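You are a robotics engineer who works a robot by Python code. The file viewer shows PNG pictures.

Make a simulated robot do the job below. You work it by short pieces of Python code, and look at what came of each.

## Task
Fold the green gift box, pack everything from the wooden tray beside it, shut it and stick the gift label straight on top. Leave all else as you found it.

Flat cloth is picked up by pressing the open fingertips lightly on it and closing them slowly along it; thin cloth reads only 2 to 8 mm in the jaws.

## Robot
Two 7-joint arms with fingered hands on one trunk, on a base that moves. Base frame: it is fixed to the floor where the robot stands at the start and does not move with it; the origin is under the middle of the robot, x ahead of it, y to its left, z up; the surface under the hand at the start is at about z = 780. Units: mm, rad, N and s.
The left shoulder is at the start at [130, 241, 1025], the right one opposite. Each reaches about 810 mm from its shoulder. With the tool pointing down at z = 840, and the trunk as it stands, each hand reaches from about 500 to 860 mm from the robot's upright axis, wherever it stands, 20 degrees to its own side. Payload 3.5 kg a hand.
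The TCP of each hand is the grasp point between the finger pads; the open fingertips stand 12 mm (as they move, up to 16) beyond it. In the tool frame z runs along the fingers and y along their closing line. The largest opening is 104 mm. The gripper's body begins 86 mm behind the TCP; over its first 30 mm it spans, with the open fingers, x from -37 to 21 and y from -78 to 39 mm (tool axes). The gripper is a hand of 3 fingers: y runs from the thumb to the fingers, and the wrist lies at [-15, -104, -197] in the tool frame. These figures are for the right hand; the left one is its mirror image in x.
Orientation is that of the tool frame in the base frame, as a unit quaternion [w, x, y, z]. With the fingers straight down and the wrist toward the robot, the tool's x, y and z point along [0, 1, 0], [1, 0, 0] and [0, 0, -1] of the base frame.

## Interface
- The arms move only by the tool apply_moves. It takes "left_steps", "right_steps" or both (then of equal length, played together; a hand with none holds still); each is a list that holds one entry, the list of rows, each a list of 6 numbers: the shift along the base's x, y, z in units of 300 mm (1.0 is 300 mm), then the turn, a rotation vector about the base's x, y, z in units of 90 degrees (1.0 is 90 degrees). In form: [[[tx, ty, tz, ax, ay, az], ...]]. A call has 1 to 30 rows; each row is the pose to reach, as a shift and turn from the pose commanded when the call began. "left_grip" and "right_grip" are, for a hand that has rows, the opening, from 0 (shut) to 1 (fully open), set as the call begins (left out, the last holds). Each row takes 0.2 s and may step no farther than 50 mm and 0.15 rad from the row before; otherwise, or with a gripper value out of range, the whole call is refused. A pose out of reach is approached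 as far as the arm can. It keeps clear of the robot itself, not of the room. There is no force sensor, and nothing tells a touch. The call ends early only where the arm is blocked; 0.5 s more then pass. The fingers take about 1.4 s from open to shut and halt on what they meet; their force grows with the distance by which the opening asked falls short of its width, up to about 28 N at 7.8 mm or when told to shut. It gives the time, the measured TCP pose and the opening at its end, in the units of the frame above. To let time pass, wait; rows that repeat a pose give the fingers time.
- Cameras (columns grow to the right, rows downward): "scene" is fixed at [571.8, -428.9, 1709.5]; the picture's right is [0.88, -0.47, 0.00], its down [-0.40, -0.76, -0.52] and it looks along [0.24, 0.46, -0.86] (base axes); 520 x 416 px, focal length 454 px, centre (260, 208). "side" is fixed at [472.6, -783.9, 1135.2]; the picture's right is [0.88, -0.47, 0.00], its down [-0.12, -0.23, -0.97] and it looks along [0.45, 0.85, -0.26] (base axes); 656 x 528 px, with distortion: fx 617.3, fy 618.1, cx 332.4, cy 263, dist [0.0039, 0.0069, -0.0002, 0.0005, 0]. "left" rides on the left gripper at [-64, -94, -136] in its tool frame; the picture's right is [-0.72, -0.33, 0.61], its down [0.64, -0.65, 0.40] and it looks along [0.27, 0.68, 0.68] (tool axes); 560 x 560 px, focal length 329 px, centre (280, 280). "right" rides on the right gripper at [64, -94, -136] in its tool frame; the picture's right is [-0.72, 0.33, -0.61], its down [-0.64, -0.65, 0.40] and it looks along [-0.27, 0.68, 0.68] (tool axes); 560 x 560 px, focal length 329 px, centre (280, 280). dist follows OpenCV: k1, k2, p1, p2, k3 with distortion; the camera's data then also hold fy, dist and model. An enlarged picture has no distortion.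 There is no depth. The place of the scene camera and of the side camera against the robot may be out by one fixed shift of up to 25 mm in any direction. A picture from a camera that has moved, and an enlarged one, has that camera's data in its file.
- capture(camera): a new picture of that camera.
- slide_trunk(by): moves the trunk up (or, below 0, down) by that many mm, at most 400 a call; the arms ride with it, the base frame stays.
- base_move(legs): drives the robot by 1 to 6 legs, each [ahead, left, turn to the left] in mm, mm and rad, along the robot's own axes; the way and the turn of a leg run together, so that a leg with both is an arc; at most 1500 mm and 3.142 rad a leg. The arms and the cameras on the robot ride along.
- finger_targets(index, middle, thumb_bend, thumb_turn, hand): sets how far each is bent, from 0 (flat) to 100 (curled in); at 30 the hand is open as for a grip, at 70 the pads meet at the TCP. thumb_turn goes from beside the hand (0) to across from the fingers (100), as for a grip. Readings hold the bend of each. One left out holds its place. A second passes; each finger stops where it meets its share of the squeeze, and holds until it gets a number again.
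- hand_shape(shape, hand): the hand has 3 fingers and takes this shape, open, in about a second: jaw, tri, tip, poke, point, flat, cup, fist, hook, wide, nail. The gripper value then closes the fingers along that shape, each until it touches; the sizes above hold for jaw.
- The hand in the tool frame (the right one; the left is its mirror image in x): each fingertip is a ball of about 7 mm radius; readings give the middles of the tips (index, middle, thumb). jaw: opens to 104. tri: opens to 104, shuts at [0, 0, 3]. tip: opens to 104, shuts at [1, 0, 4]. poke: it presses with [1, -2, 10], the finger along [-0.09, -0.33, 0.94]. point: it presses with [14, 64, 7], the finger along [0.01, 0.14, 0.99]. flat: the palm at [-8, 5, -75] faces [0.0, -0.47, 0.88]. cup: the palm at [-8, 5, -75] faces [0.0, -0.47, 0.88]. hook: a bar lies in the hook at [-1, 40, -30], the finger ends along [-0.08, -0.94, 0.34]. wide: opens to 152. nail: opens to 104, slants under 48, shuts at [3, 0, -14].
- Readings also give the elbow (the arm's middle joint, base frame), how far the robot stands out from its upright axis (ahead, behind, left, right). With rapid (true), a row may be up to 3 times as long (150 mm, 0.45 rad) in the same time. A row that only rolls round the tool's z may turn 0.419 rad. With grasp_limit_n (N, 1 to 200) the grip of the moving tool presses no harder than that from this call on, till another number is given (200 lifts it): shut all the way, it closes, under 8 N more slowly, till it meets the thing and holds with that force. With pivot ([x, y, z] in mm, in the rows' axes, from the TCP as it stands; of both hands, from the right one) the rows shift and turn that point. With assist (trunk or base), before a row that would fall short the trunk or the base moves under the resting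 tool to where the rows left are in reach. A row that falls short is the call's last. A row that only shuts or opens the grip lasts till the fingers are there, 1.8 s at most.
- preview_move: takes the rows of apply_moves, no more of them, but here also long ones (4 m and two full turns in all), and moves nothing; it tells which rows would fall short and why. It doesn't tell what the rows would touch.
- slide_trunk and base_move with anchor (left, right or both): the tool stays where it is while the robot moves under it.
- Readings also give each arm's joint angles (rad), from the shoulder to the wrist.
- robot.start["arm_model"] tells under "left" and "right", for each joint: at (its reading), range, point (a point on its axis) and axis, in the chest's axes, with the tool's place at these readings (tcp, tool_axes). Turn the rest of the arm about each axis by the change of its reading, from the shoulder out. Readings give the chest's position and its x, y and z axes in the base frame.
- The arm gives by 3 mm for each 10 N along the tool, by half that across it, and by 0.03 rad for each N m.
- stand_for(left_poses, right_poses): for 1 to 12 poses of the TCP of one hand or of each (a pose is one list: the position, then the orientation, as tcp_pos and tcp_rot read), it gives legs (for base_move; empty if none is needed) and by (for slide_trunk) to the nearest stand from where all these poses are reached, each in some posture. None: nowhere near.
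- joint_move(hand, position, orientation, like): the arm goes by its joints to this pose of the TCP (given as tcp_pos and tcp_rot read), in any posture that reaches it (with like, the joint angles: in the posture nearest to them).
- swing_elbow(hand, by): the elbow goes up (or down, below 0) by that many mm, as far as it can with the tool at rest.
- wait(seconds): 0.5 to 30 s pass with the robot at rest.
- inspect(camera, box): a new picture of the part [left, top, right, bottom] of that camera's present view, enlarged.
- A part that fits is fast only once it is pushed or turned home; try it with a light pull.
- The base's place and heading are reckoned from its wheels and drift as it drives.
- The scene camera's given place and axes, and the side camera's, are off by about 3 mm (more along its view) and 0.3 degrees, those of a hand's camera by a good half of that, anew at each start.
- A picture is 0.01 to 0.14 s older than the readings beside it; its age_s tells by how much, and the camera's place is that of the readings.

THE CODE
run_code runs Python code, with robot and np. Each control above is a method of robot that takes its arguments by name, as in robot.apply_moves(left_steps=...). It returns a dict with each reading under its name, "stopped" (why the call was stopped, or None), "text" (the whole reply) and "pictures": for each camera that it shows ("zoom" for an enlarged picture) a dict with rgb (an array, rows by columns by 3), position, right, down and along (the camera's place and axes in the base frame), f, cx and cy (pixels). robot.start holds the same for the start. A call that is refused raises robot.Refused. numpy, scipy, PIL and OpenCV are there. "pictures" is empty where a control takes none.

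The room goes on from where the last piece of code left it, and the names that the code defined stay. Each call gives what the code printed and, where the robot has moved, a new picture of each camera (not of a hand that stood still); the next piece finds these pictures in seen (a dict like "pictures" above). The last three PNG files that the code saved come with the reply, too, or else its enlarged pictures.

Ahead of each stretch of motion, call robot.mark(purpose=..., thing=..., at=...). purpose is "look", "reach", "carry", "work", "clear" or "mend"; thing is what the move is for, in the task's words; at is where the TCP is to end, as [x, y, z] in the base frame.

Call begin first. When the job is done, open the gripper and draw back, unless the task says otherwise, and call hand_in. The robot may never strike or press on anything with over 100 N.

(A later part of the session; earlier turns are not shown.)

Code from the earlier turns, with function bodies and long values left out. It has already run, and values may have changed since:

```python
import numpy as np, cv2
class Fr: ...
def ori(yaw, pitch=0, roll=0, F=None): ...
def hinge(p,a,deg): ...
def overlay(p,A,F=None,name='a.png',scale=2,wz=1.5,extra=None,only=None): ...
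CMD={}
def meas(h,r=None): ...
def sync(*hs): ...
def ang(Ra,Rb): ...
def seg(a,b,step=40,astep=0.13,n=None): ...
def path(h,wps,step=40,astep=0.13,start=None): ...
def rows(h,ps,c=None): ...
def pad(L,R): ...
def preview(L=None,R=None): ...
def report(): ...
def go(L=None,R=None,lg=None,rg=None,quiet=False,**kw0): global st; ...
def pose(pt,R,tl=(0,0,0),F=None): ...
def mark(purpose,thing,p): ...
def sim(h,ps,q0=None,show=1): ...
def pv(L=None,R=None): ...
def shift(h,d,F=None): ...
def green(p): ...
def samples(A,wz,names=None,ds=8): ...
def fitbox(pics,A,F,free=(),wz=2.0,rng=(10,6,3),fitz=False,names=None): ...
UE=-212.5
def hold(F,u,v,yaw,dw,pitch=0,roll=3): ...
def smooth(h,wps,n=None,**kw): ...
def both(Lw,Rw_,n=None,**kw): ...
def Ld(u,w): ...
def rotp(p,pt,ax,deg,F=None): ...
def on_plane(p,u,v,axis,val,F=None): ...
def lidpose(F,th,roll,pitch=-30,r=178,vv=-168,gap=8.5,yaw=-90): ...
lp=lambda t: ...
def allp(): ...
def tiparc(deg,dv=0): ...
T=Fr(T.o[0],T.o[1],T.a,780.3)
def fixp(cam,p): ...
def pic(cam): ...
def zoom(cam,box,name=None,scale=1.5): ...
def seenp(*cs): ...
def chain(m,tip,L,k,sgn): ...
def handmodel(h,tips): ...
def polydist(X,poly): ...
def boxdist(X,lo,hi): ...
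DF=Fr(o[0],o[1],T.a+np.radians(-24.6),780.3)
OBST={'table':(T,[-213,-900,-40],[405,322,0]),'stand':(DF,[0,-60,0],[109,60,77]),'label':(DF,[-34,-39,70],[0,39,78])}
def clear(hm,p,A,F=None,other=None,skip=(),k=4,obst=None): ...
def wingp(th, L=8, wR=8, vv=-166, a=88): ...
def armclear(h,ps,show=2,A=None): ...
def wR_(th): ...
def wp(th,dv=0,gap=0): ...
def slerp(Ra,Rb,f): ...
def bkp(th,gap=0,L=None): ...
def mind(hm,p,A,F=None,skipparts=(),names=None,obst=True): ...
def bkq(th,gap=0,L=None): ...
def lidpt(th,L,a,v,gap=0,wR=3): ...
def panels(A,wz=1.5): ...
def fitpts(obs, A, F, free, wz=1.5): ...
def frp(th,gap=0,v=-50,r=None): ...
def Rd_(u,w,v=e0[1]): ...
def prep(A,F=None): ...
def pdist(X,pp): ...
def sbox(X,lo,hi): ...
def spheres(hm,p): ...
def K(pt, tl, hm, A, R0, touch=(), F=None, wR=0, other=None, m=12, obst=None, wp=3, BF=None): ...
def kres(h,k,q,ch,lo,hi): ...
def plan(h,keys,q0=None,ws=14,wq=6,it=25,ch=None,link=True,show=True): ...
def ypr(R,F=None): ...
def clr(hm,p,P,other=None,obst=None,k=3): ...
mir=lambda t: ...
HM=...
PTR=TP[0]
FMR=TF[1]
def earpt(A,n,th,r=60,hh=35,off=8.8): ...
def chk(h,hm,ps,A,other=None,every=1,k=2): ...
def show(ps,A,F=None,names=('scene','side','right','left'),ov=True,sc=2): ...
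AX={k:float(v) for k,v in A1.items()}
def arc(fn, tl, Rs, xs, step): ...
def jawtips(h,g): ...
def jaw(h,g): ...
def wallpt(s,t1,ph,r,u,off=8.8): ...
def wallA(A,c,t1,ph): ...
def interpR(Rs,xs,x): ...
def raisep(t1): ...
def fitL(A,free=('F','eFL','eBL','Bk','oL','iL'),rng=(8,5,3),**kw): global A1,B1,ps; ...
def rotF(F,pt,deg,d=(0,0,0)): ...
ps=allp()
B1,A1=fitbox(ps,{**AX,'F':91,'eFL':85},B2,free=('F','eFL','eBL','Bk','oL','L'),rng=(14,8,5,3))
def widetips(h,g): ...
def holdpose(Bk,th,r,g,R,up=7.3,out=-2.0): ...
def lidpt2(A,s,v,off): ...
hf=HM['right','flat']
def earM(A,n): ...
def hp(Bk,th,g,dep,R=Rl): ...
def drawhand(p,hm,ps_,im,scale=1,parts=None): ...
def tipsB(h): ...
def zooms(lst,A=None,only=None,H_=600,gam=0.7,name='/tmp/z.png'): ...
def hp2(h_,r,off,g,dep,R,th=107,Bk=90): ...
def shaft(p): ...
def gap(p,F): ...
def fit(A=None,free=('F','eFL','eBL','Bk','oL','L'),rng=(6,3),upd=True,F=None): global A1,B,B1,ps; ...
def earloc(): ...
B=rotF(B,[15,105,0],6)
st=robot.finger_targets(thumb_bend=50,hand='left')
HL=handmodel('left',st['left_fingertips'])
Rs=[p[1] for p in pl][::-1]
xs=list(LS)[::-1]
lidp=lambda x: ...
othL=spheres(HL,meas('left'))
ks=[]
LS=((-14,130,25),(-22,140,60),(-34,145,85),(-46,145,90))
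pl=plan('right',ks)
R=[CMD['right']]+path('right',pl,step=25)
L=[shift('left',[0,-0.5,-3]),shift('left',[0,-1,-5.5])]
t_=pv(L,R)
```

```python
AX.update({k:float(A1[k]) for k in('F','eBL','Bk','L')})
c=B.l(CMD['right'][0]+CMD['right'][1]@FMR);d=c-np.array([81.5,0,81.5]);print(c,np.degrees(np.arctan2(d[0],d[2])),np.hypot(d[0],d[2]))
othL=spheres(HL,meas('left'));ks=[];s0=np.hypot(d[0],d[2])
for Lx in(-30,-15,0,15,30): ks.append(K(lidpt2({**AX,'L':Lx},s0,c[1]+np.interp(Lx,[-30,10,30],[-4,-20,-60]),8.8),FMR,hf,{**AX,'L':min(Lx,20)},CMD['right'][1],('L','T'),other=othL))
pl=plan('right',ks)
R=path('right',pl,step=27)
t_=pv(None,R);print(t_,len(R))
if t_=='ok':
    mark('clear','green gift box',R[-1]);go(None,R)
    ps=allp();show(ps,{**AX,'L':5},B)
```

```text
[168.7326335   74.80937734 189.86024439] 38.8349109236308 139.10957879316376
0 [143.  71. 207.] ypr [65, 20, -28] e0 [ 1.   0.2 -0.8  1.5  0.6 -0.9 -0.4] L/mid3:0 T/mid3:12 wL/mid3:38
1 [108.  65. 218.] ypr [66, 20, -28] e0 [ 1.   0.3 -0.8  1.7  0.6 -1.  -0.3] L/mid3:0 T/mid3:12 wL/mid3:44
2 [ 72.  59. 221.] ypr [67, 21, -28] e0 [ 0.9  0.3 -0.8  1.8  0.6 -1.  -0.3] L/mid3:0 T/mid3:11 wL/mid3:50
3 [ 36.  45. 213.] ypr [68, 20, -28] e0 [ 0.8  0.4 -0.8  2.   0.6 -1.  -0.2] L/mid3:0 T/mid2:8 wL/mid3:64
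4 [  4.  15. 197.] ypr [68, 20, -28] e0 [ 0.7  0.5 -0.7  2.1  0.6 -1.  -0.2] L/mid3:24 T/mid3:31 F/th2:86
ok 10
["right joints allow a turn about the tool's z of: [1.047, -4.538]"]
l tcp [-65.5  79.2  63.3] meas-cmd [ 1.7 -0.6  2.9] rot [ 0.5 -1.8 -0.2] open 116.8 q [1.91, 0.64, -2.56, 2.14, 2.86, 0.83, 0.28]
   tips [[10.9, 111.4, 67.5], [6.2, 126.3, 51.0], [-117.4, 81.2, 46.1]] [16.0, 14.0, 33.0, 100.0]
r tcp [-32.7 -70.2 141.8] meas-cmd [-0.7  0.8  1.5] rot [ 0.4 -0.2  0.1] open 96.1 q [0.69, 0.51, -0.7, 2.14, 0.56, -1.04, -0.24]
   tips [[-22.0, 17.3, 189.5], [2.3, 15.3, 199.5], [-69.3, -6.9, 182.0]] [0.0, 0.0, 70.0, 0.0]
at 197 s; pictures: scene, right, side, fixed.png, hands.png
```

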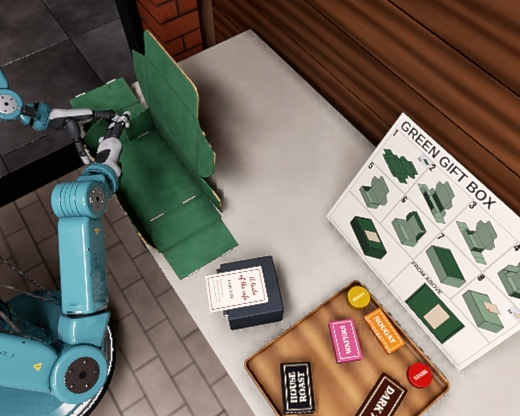

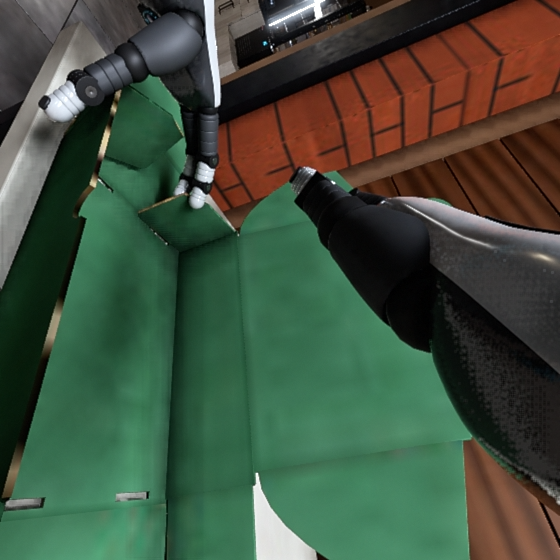

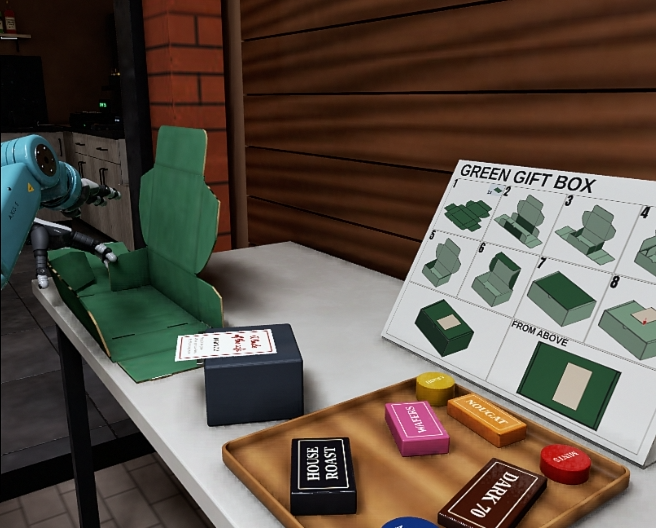

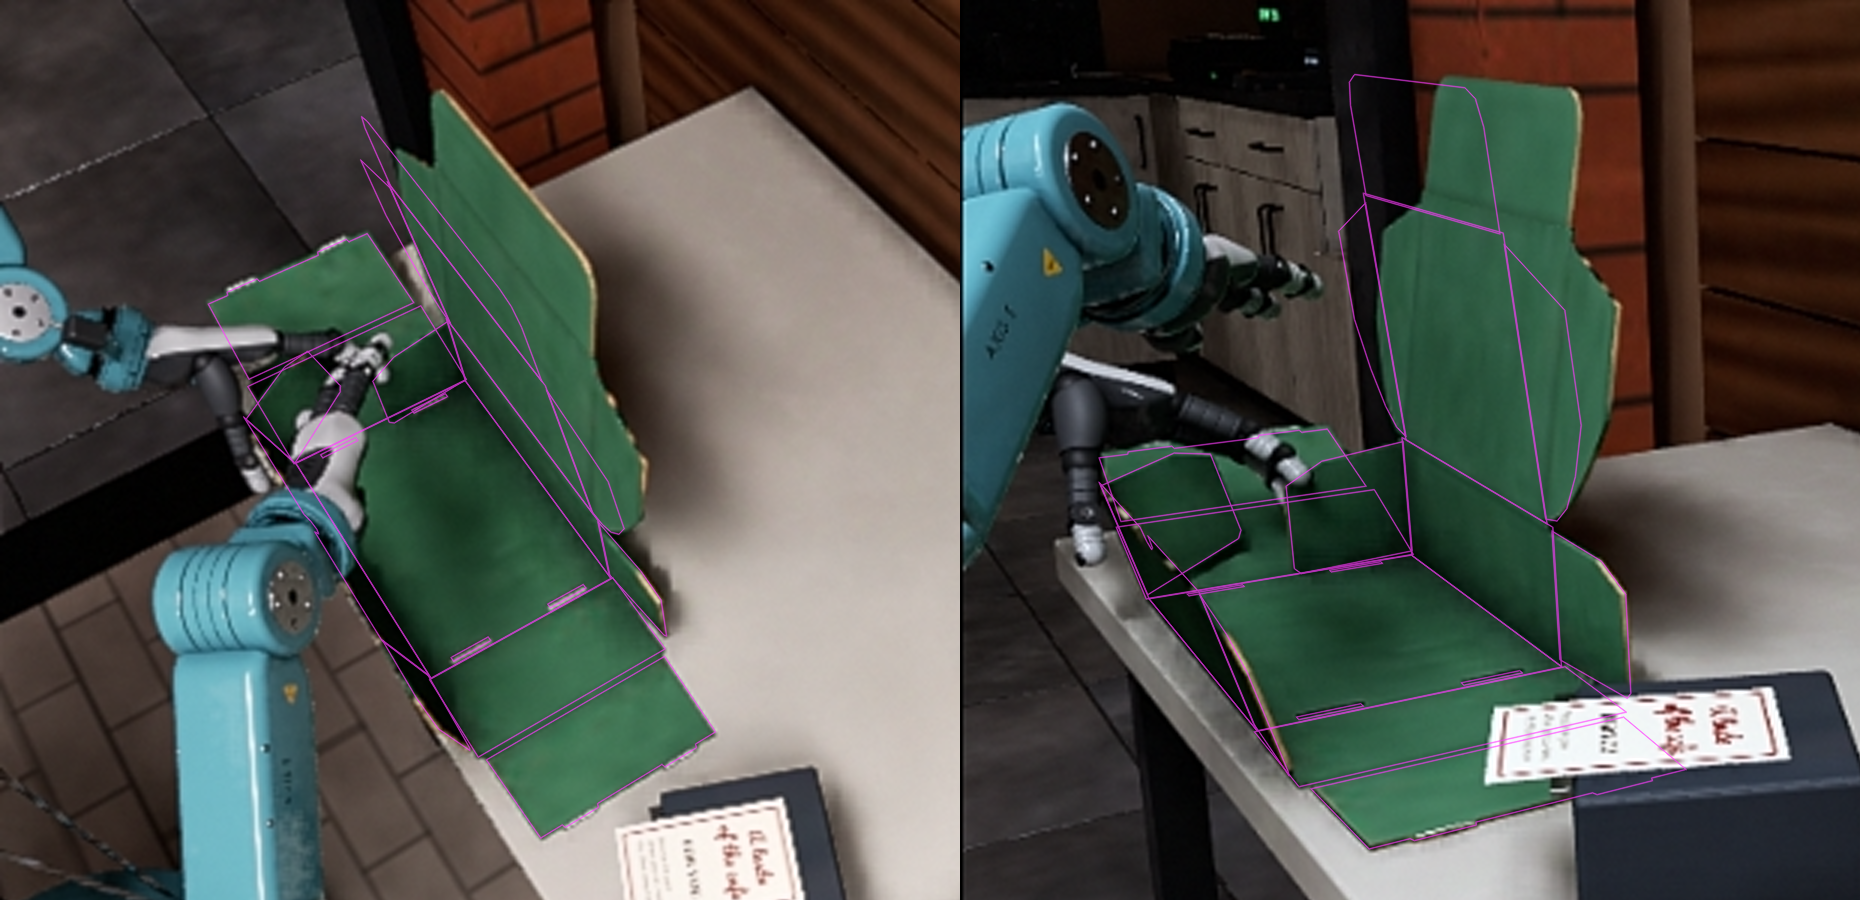

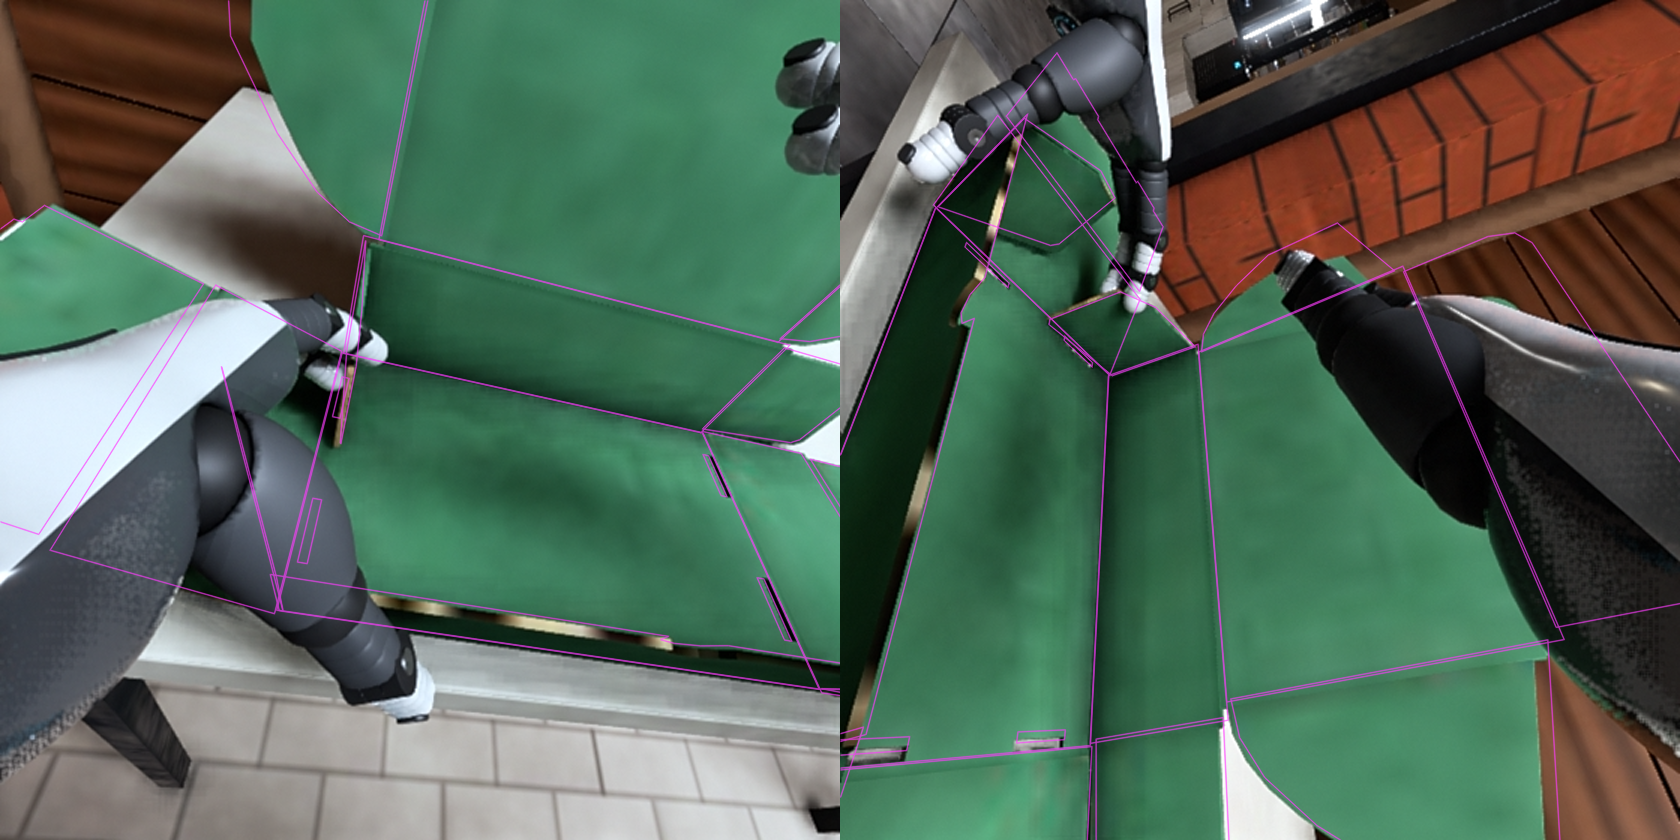

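```python
fit({**AX,'L':-9},free=('F','eBL','Bk','L','eBR','eFR'),rng=(10,6,3));earloc()
AX.update({k:float(A1[k]) for k in('F','eBL','Bk','L','eBR','eFR')})
othL=spheres(HL,meas('left'));hm=HM['right','point'];pivL=[6,114,0];DY=-14
B2=rotF(B,pivL,DY);print(np.round(T.l(B2.o)),np.degrees(B2.a-T.a),'overhang',np.round(UE-T.l(B2.w([-77,-238,0]))[0]))
A2={**AX,'F':84}
ks=[K([20,-150,150],PTR,hm,AX,ori(50,20,0),other=othL),K([95,-240,60],PTR,hm,AX,ori(30,10,0),other=othL),
    K([95,-240,7],PTR,hm,AX,ori(30,10,0),('table',),other=othL),
    K([85.5,-240,7],PTR,hm,A2,ori(30,10,0,B2),('table','iR'),other=othL,F=B2,BF=B2),
    K([100,-222,40],PTR,hm,A2,ori(40,20,10,B2),other=othL,F=B2,BF=B2)]
EA=((0,71,50),(18,62,42),(40,56,36),(75,58,35),(110,60,35),(146,60,35))
for th,r,h_ in EA: ks.append(K(earpt(A2,'eBR',th,r,h_),PTR,hm,{**A2,'eBR':th},ori(55,22,35,B2),('eBR',),other=othL,F=B2,BF=B2))
A3={**A2,'eBR':75}
ks.append(K([10,-150,55],PTR,hm,{**A2,'eBR':80},ori(55,25,30,B2),('eBR',),other=othL,F=B2,BF=B2))
ks.append(K([-70,-228,52],PTR,hm,A3,ori(55,30,20,B2),other=othL,F=B2,BF=B2))
ks.append(K([-112,-212,50],PTR,hm,A3,ori(55,35,10,B2),other=othL,F=B2,BF=B2))
for th,r,h_ in EA: ks.append(K(earpt(A3,'eFR',th,r,h_),PTR,hm,{**A3,'eFR':th},ori(60,35,15,B2),('eFR',),other=othL,F=B2,BF=B2))
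pl=plan('right',ks)
```

```text
n [163, 166, 384, 337] med 0.83 in T [-112.2   16.4   -0. ] -1.11 {'F': np.float64(75.2), 'eBL': np.float64(95.5), 'Bk': np.float64(92.2), 'L': np.float64(-11.9), 'eBR': np.float64(-5.8), 'eFR': np.float64(0.9)}
h,r,off [68.7 68.1  5.4]
h,r,off [ 52.4  72.  -10. ]
[-140.   22.    0.] -15.105303347574392 overhang 63.0
0 [  20. -150.  150.] ypr [61, 13, -17] e0 [ 0.7  0.8 -0.5  2.   1.1 -1.1 -0.4] wR/idx3:60 L/idx3:67 Bk/idx3:84
1 [  95. -240.   60.] ypr [55, 10, -16] e0 [ 0.8  0.7 -0.5  1.5  1.2 -0.9 -0.8] eBR/idx3:29 stand/th1:35 iR/idx3:52
2 [  95. -240.    7.] ypr [54, 9, -13] e0 [ 0.8  0.7 -0.6  1.3  1.2 -0.9 -0.9] table/idx3:-0 iR/idx3:9 stand/palm:12
3 [  -3. -249.    7.] ypr [57, 8, -7] e0 [ 0.5  0.9 -0.5  1.6  1.4 -0.9 -0.8] table/idx3:-0 iR/idx3:1 label/palm:12
4 [  16. -235.   40.] ypr [58, 10, -4] e0 [ 0.6  0.9 -0.5  1.6  1.5 -1.  -0.8] eBR/idx3:14 stand/mid2:22 label/th1:26
5 [  11. -206.   52.] ypr [59, 12, 1] e0 [ 0.7  0.8 -0.5  1.6  1.5 -1.  -0.8] eBR/idx2:-1 wR/idx1:40 oR/idx3:42
6 [  -5. -193.   43.] ypr [60, 14, 3] e0 [ 0.6  0.8 -0.5  1.6  1.5 -1.  -0.8] eBR/idx3:-0 oR/idx3:33 label/palm:35
7 [ -20. -175.   36.] ypr [61, 16, 3] e0 [ 0.5  0.8 -0.4  1.6  1.5 -1.  -0.9] eBR/idx3:0 oR/idx3:26 table/idx3:29
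8 [ -38. -145.   34.] ypr [63, 18, 2] e0 [ 0.5  0.7 -0.4  1.7  1.5 -1.  -0.9] eBR/idx3:0 oR/idx3:24 table/idx3:27
9 [ -34. -109.   34.] ypr [64, 21, 1] e0 [ 0.5  0.6 -0.4  1.7  1.4 -1.  -0.9] eBR/idx3:0 base/idx3:24 table/idx3:27
10 [ -9. -82.  35.] ypr [64, 23, 0] e0 [ 0.5  0.5 -0.4  1.6  1.3 -1.  -0.9] eBR/idx3:-0 wR/palm:15 Bk/mid1:18
11 [ -54. -143.   55.] ypr [66, 24, -1] e0 [ 0.3  0.6 -0.2  1.8  1.5 -1.1 -1. ] eBR/idx3:4 oR/idx3:45 table/idx3:48
12 [-150. -199.   52.] ypr [68, 24, -1] e0 [-0.1  0.7  0.1  2.   1.6 -1.1 -1.1] eFR/idx3:21 iR/idx3:42 oR/idx3:46
13 [-187. -174.   50.] ypr [69, 25, -1] e0 [-0.2  0.7  0.1  2.1  1.6 -1.  -1.1] eFR/idx3:19 oR/idx3:48 iR/idx3:50
14 [-167. -162.   50.] ypr [70, 26, -3] e0 [-0.1  0.7  0.   2.1  1.6 -1.  -1.1] eFR/idx2:-1 oR/idx3:42 iR/mid2:45
15 [-145. -158.   44.] ypr [69, 26, -4] e0 [-0.   0.7 -0.   2.   1.6 -1.  -1.1] eFR/idx3:0 oR/idx3:34 iR/mid2:39
16 [-124. -149.   40.] ypr [69, 27, -4] e0 [ 0.   0.7 -0.1  1.9  1.6 -1.  -1.2] eFR/idx3:0 iR/th2:29 oR/idx3:30
17 [ -94. -131.   42.] ypr [70, 28, -4] e0 [ 0.2  0.6 -0.2  1.9  1.5 -1.  -1.1] eFR/idx3:0 eBR/idx3:27 oR/th2:30
18 [-80. -98.  43.] ypr [70, 29, -4] e0 [ 0.2  0.5 -0.3  1.8  1.5 -1.  -1.1] eFR/idx3:-0 eBR/mid1:17 oR/th2:30
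19 [-90. -62.  41.] ypr [71, 29, -4] e0 [ 0.3  0.5 -0.3  1.8  1.4 -0.9 -1.1] eFR/idx3:-0 F/th2:12 eBR/mid1:21
at 197 s; pictures: none, as the robot has not moved
```

```python
OBST['stand']=(DF,[-8,-72,0],[121,72,89]);OBST['label']=(DF,[-48,-52,55],[0,52,92])
for k in ks[:5]: k['R0']=ori(35,8,0);k['wR']=15
pl=plan('right',ks,show=False)
for i in range(6): print(i,ypr(pl[i][1]),clr(hm,pl[i],ks[i]['P'],othL))
R1=smooth('right',pl[:2]+[pose([95,-240,14],pl[2][1],PTR)],step=40,blend=0.25)+[pose([95,-240,6.5],pl[2][1],PTR)]
R2=[pose([85.5,-240,6.5],slerp(pl[2][1],pl[3][1],f),PTR,rotF(B,pivL,DY*f)) for f in(0,.12,.3,.5,.7,.88,1)]
chk('right',hm,R1,AX,(HL,[meas('left')]),every=2);armclear('right',R1+R2);t_=pv(None,R1+R2);print(t_,len(R1))
if t_=='ok':
    mark('reach','green gift box',R1[-1]);st=robot.hand_shape(shape='point',hand='right');go(None,R1,quiet=True)
    mark('work','green gift box',R2[-1]);go(None,R2);print(st['right_fingertips'])
    fit({**AX,'F':82},free=('F','eBL','Bk','L','eBR','eFR'),rng=(14,8,5,3),F=B2);earloc();show(ps,A1,B1)
```

```text
0 [41, 11, -5] wR/idx3:60 L/idx3:67 Bk/idx3:84
1 [35, 7, -5] eBR/idx3:29 stand/mid2:30 iR/idx3:52
2 [34, 4, -5] table/idx3:-0 iR/idx3:9 stand/palm:11
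3 [36, 2, -4] table/idx3:-0 iR/idx3:1 label/palm:11
4 [38, 6, 1] eBR/idx3:14 label/mid2:21 stand/mid2:30
5 [42, 9, 6] eBR/idx2:-1 label/palm:37 wR/idx1:39
  r 0 [-29. -88. 140.] F/th2:78 eFR/th1:87
  r 2 [ -23. -149.  140.] L/idx3:76 wR/idx3:79
  r 4 [ -12. -209.  131.] wR/idx3:52 L/idx3:64
  r 6 [  25. -255.   85.] eBR/idx3:26 wR/idx2:34
  r 8 [  51. -287.   27.] table/idx3:25 iR/idx3:26
  r 10 [  50. -287.    3.] table/idx3:-1 iR/idx3:9
arm (55, 'label', 10) q_end [ 0.43  0.9  -0.47  1.89  0.89 -0.97 -0.08] err 0.0 elb [-385. -492.  191.]
ok 11
["right joints allow a turn about the tool's z of: [3.142, -3.142]"]
l tcp [-64.8  80.9  63.1] meas-cmd [1.6 0.2 2.7] rot [ 0.5 -1.8 -0.1] open 116.4 q [1.9, 0.64, -2.56, 2.13, 2.85, 0.83, 0.28]
   tips [[9.9, 113.8, 66.6], [6.5, 128.6, 50.8], [-115.5, 81.8, 46.5]] [16.0, 14.0, 33.0, 100.0]
r tcp [ -46.7 -294.8    5.4] meas-cmd [-0.6  1.8  1.1] rot [ 0.4 -0.3 -0.2] open 0.0 q [0.37, 0.83, -0.37, 1.89, 0.87, -1.01, -0.13]
   tips [[-4.0, -247.0, 7.9], [-52.0, -305.4, 63.9], [-34.3, -261.2, 32.7]] [29.0, 100.0, 99.0, 87.0]
[[14.2, 62.6, -0.3], [-9.6, -7.5, -58.4], [18.4, 31.0, -27.1]]
n [23, 65, 298, 221] med 1.71 in T [-126.3   15.3    0. ] -11.39 {'F': np.float64(75.4), 'eBL': np.float64(84.9), 'Bk': np.float64(120.9), 'L': np.float64(-42.5), 'eBR': np.float64(-18.7), 'eFR': np.float64(23.8)}
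h,r,off [96.2 33.1  9.9]
h,r,off [85.7 47.6 -2.8]
at 202 s; pictures: scene, right, side, fixed.png, hands.png
```

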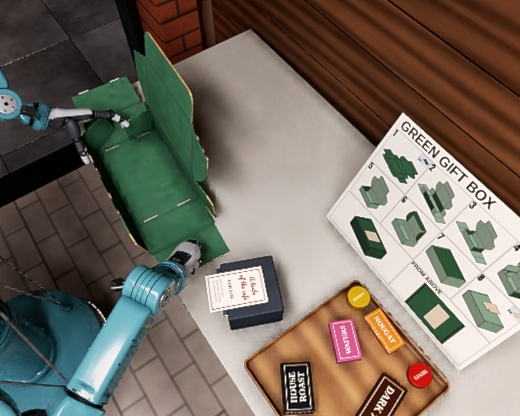

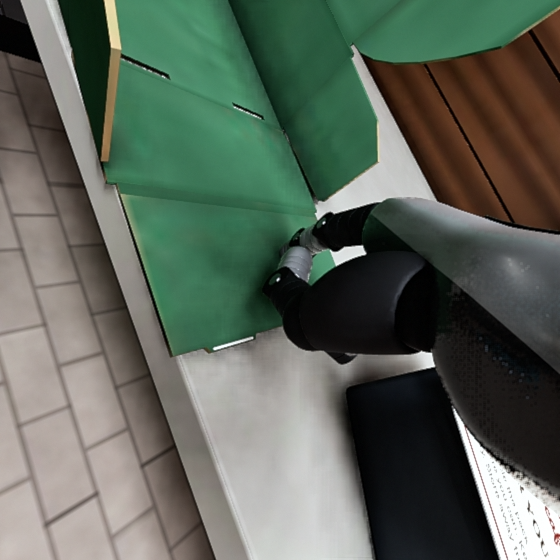

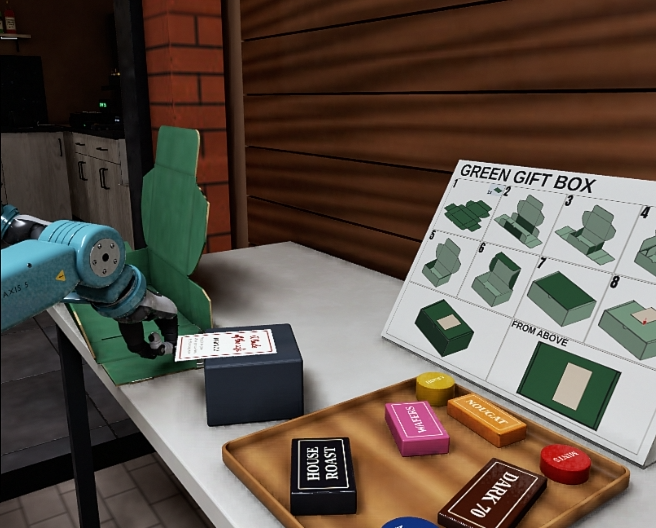

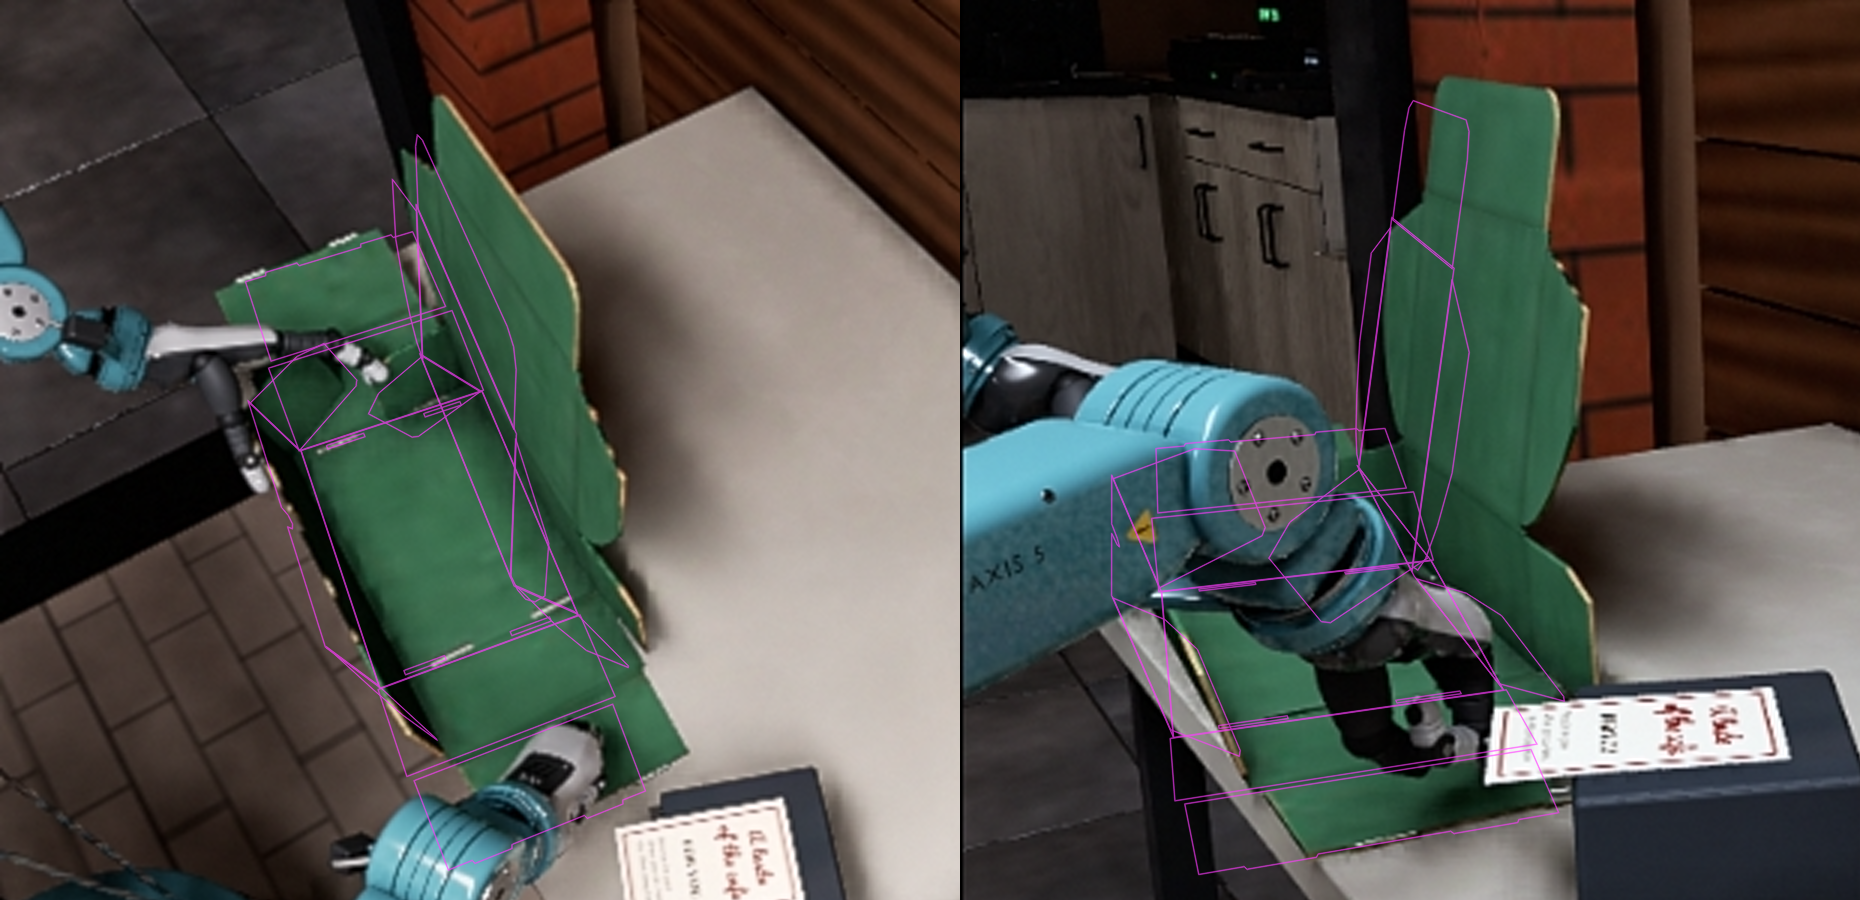

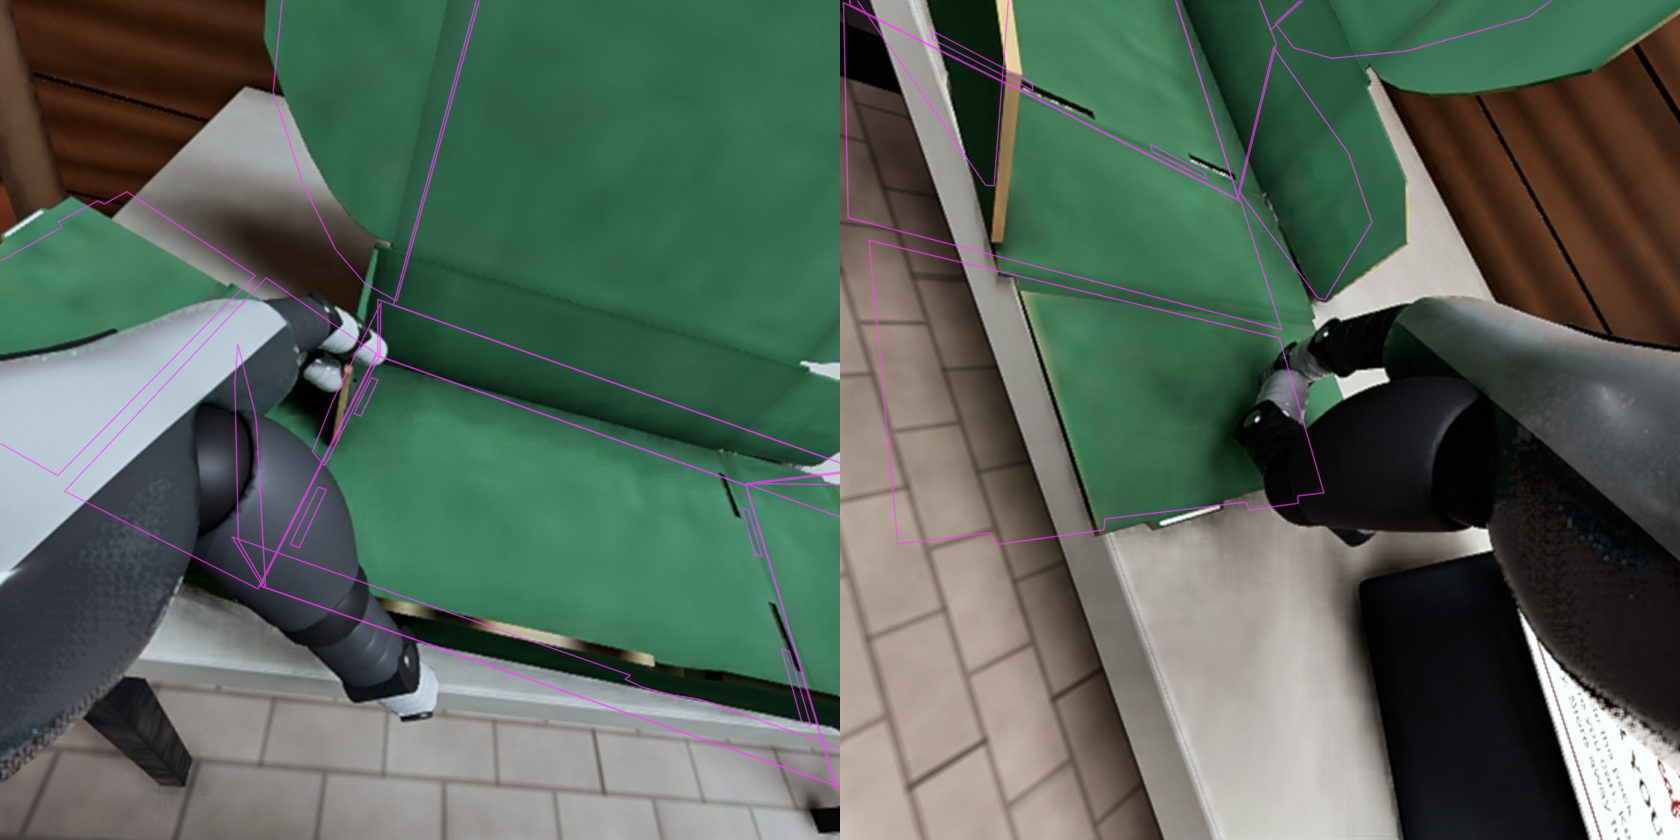

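```python
Bg=Fr(*T.w([-118,17,0])[:2],T.a+np.radians(-4.5),780.3)
fit({**AX,'F':77},free=('F','eBL','Bk','L','eBR','eFR'),rng=(12,7,4,3),F=Bg);earloc()
AX.update({k:float(A1[k]) for k in('F','eBL','Bk','L','eBR','eFR')})
PTR=np.array(st['right_fingertips'][0]);hm=HM['right','point']=handmodel('right',st['right_fingertips'])
c=tipsB('right')[0];print(c,ypr(CMD['right'][1]))
DY=-15.0-np.degrees(B.a-T.a);Rd0=ori(50,17,12)
R=[pose([c[0],c[1],9],slerp(CMD['right'][1],Rd0,f),PTR) for f in(.3,.65,1)]+[pose([c[0],c[1],5],Rd0,PTR)]
R+=[pose([c[0],c[1],5],Rd0,PTR,rotF(B,pivL,DY*f)) for f in(.12,.32,.55,.78,.93,1)]
chk('right',hm,R,AX,every=3,k=3);armclear('right',R);print(DY,np.round(T.l(R[-1][0]+R[-1][1]@PTR)),pv(None,R))
```

```text
n [100, 153, 398, 313] med 0.98 in T [-118.5   18.3    0. ] -4.09 {'F': np.float64(75.9), 'eBL': np.float64(94.7), 'Bk': np.float64(92.0), 'L': np.float64(-11.0), 'eBR': np.float64(-4.8), 'eFR': np.float64(-2.0)}
h,r,off [67.6 69.5  6.2]
h,r,off [51.9 73.  -8.8]
[  15.30504835 -248.34549779    7.89608587] [39, 2, -4]
  r 0 [ -21. -301.    1.] label/palm:-2 iR/idx3:-1 table/idx3:2
  r 3 [ -12. -302.  -16.] label/palm:-34 iR/idx3:-5 table/idx3:-2
  r 6 [ -50. -301.  -16.] iR/idx3:-5 label/flange:-2 table/idx3:-2
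  r 9 [ -81. -298.  -16.] iR/idx3:-5 table/idx3:-2 oR/idx3:27
arm (34, 'label', 3) q_end [ 0.13  0.87 -0.2   1.72  1.68 -0.87 -0.87] err 0.0 elb [-406. -517.  179.]
-10.908076866084258 [-189. -221.    5.] ok
at 202 s; pictures: scene, side
```

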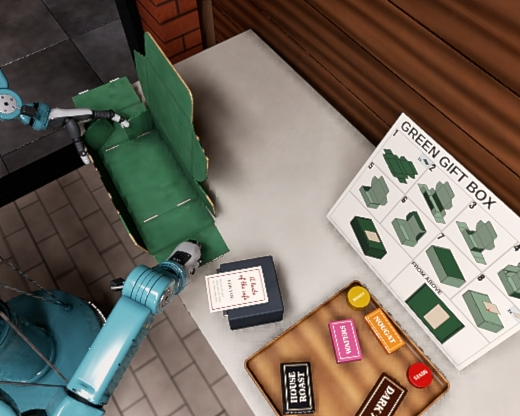

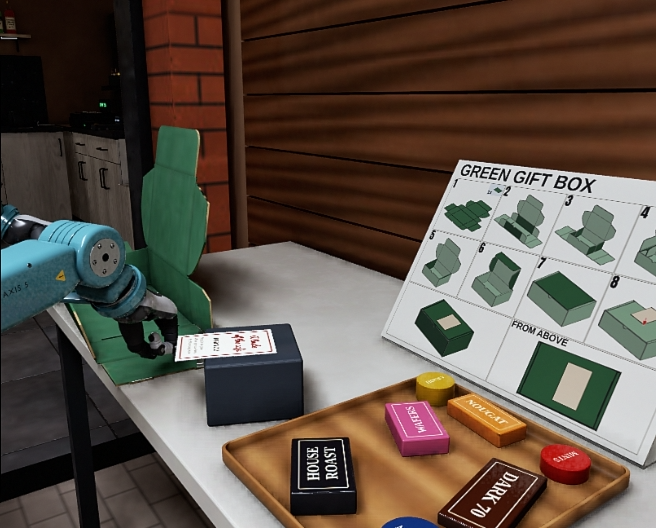

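```python
for Rd0,Rd1 in((ori(20,17,-4),ori(32,17,-4)),(ori(15,17,-4),ori(35,17,-4)),(ori(22,16,-10),ori(40,16,-6))):
    R=[pose([c[0],c[1],9],slerp(CMD['right'][1],Rd0,f),PTR) for f in(.25,.55,.85)]+[pose([c[0],c[1],5],Rd0,PTR)]
    R+=[pose([c[0],c[1],5],slerp(Rd0,Rd1,f),PTR,rotF(B,pivL,DY*f)) for f in(.12,.32,.55,.78,.93,1)]
    dl=min(min((sbox(OBST[n][0].l(spheres(hm,p)[0]),*OBST[n][1:])-hm[1]).min() for n in('label','stand')) for p in R)
    t_=pv(None,R);print(round(dl),t_[:120],clr(hm,R[3],prep(AX),k=4))
    if dl>3 and t_=='ok':break
else: t_='no'
if t_=='ok':
    armclear('right',R);go(None,R)
    fit({**AX,'F':80},free=('F','eBL','Bk','L','eBR','eFR'),rng=(14,8,5,3),F=rotF(B,pivL,DY));earloc();show(ps,A1,B1)
```

```text
16 ok iR/idx3:-5 table/idx3:-2 label/palm:32 oR/idx3:32
arm (106, 'label', 0) q_end [-0.16  0.87 -0.2   2.15  0.5  -0.6   0.17] err 0.0 elb [-465. -520.  180.]
["right joints allow a turn about the tool's z of: [0.873, -4.538]"]
l tcp [-62.5  76.   63.1] meas-cmd [1.6 0.3 2.7] rot [ 0.5 -1.7 -0.1] open 116.3 q [1.9, 0.64, -2.56, 2.13, 2.85, 0.83, 0.28]
   tips [[10.4, 112.6, 66.5], [6.3, 127.2, 50.6], [-113.3, 73.8, 47.2]] [16.0, 14.0, 33.0, 100.0]
r tcp [ -96.1 -287.8  -10.3] meas-cmd [ 0.8 -0.4  2.3] rot [ 0.4 -0.7 -0.4] open 95.9 q [-0.17, 0.84, -0.18, 2.15, 0.51, -0.6, 0.14]
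   tips [[-52.6, -244.4, 8.2], [-114.6, -305.7, 43.5], [-88.3, -259.2, 23.7]] [29.0, 100.0, 99.0, 87.0]
n [98, 152, 406, 285] med 0.93 in T [-118.8   17.6    0. ] -4.21 {'F': np.float64(76.2), 'eBL': np.float64(94.1), 'Bk': np.float64(92.4), 'L': np.float64(-11.4), 'eBR': np.float64(-4.8), 'eFR': np.float64(-169.2)}
h,r,off [67.9 69.   6.3]
h,r,off [52.2 72.8 -8.6]
at 205 s; pictures: scene, right, side, fixed.png, hands.png
```

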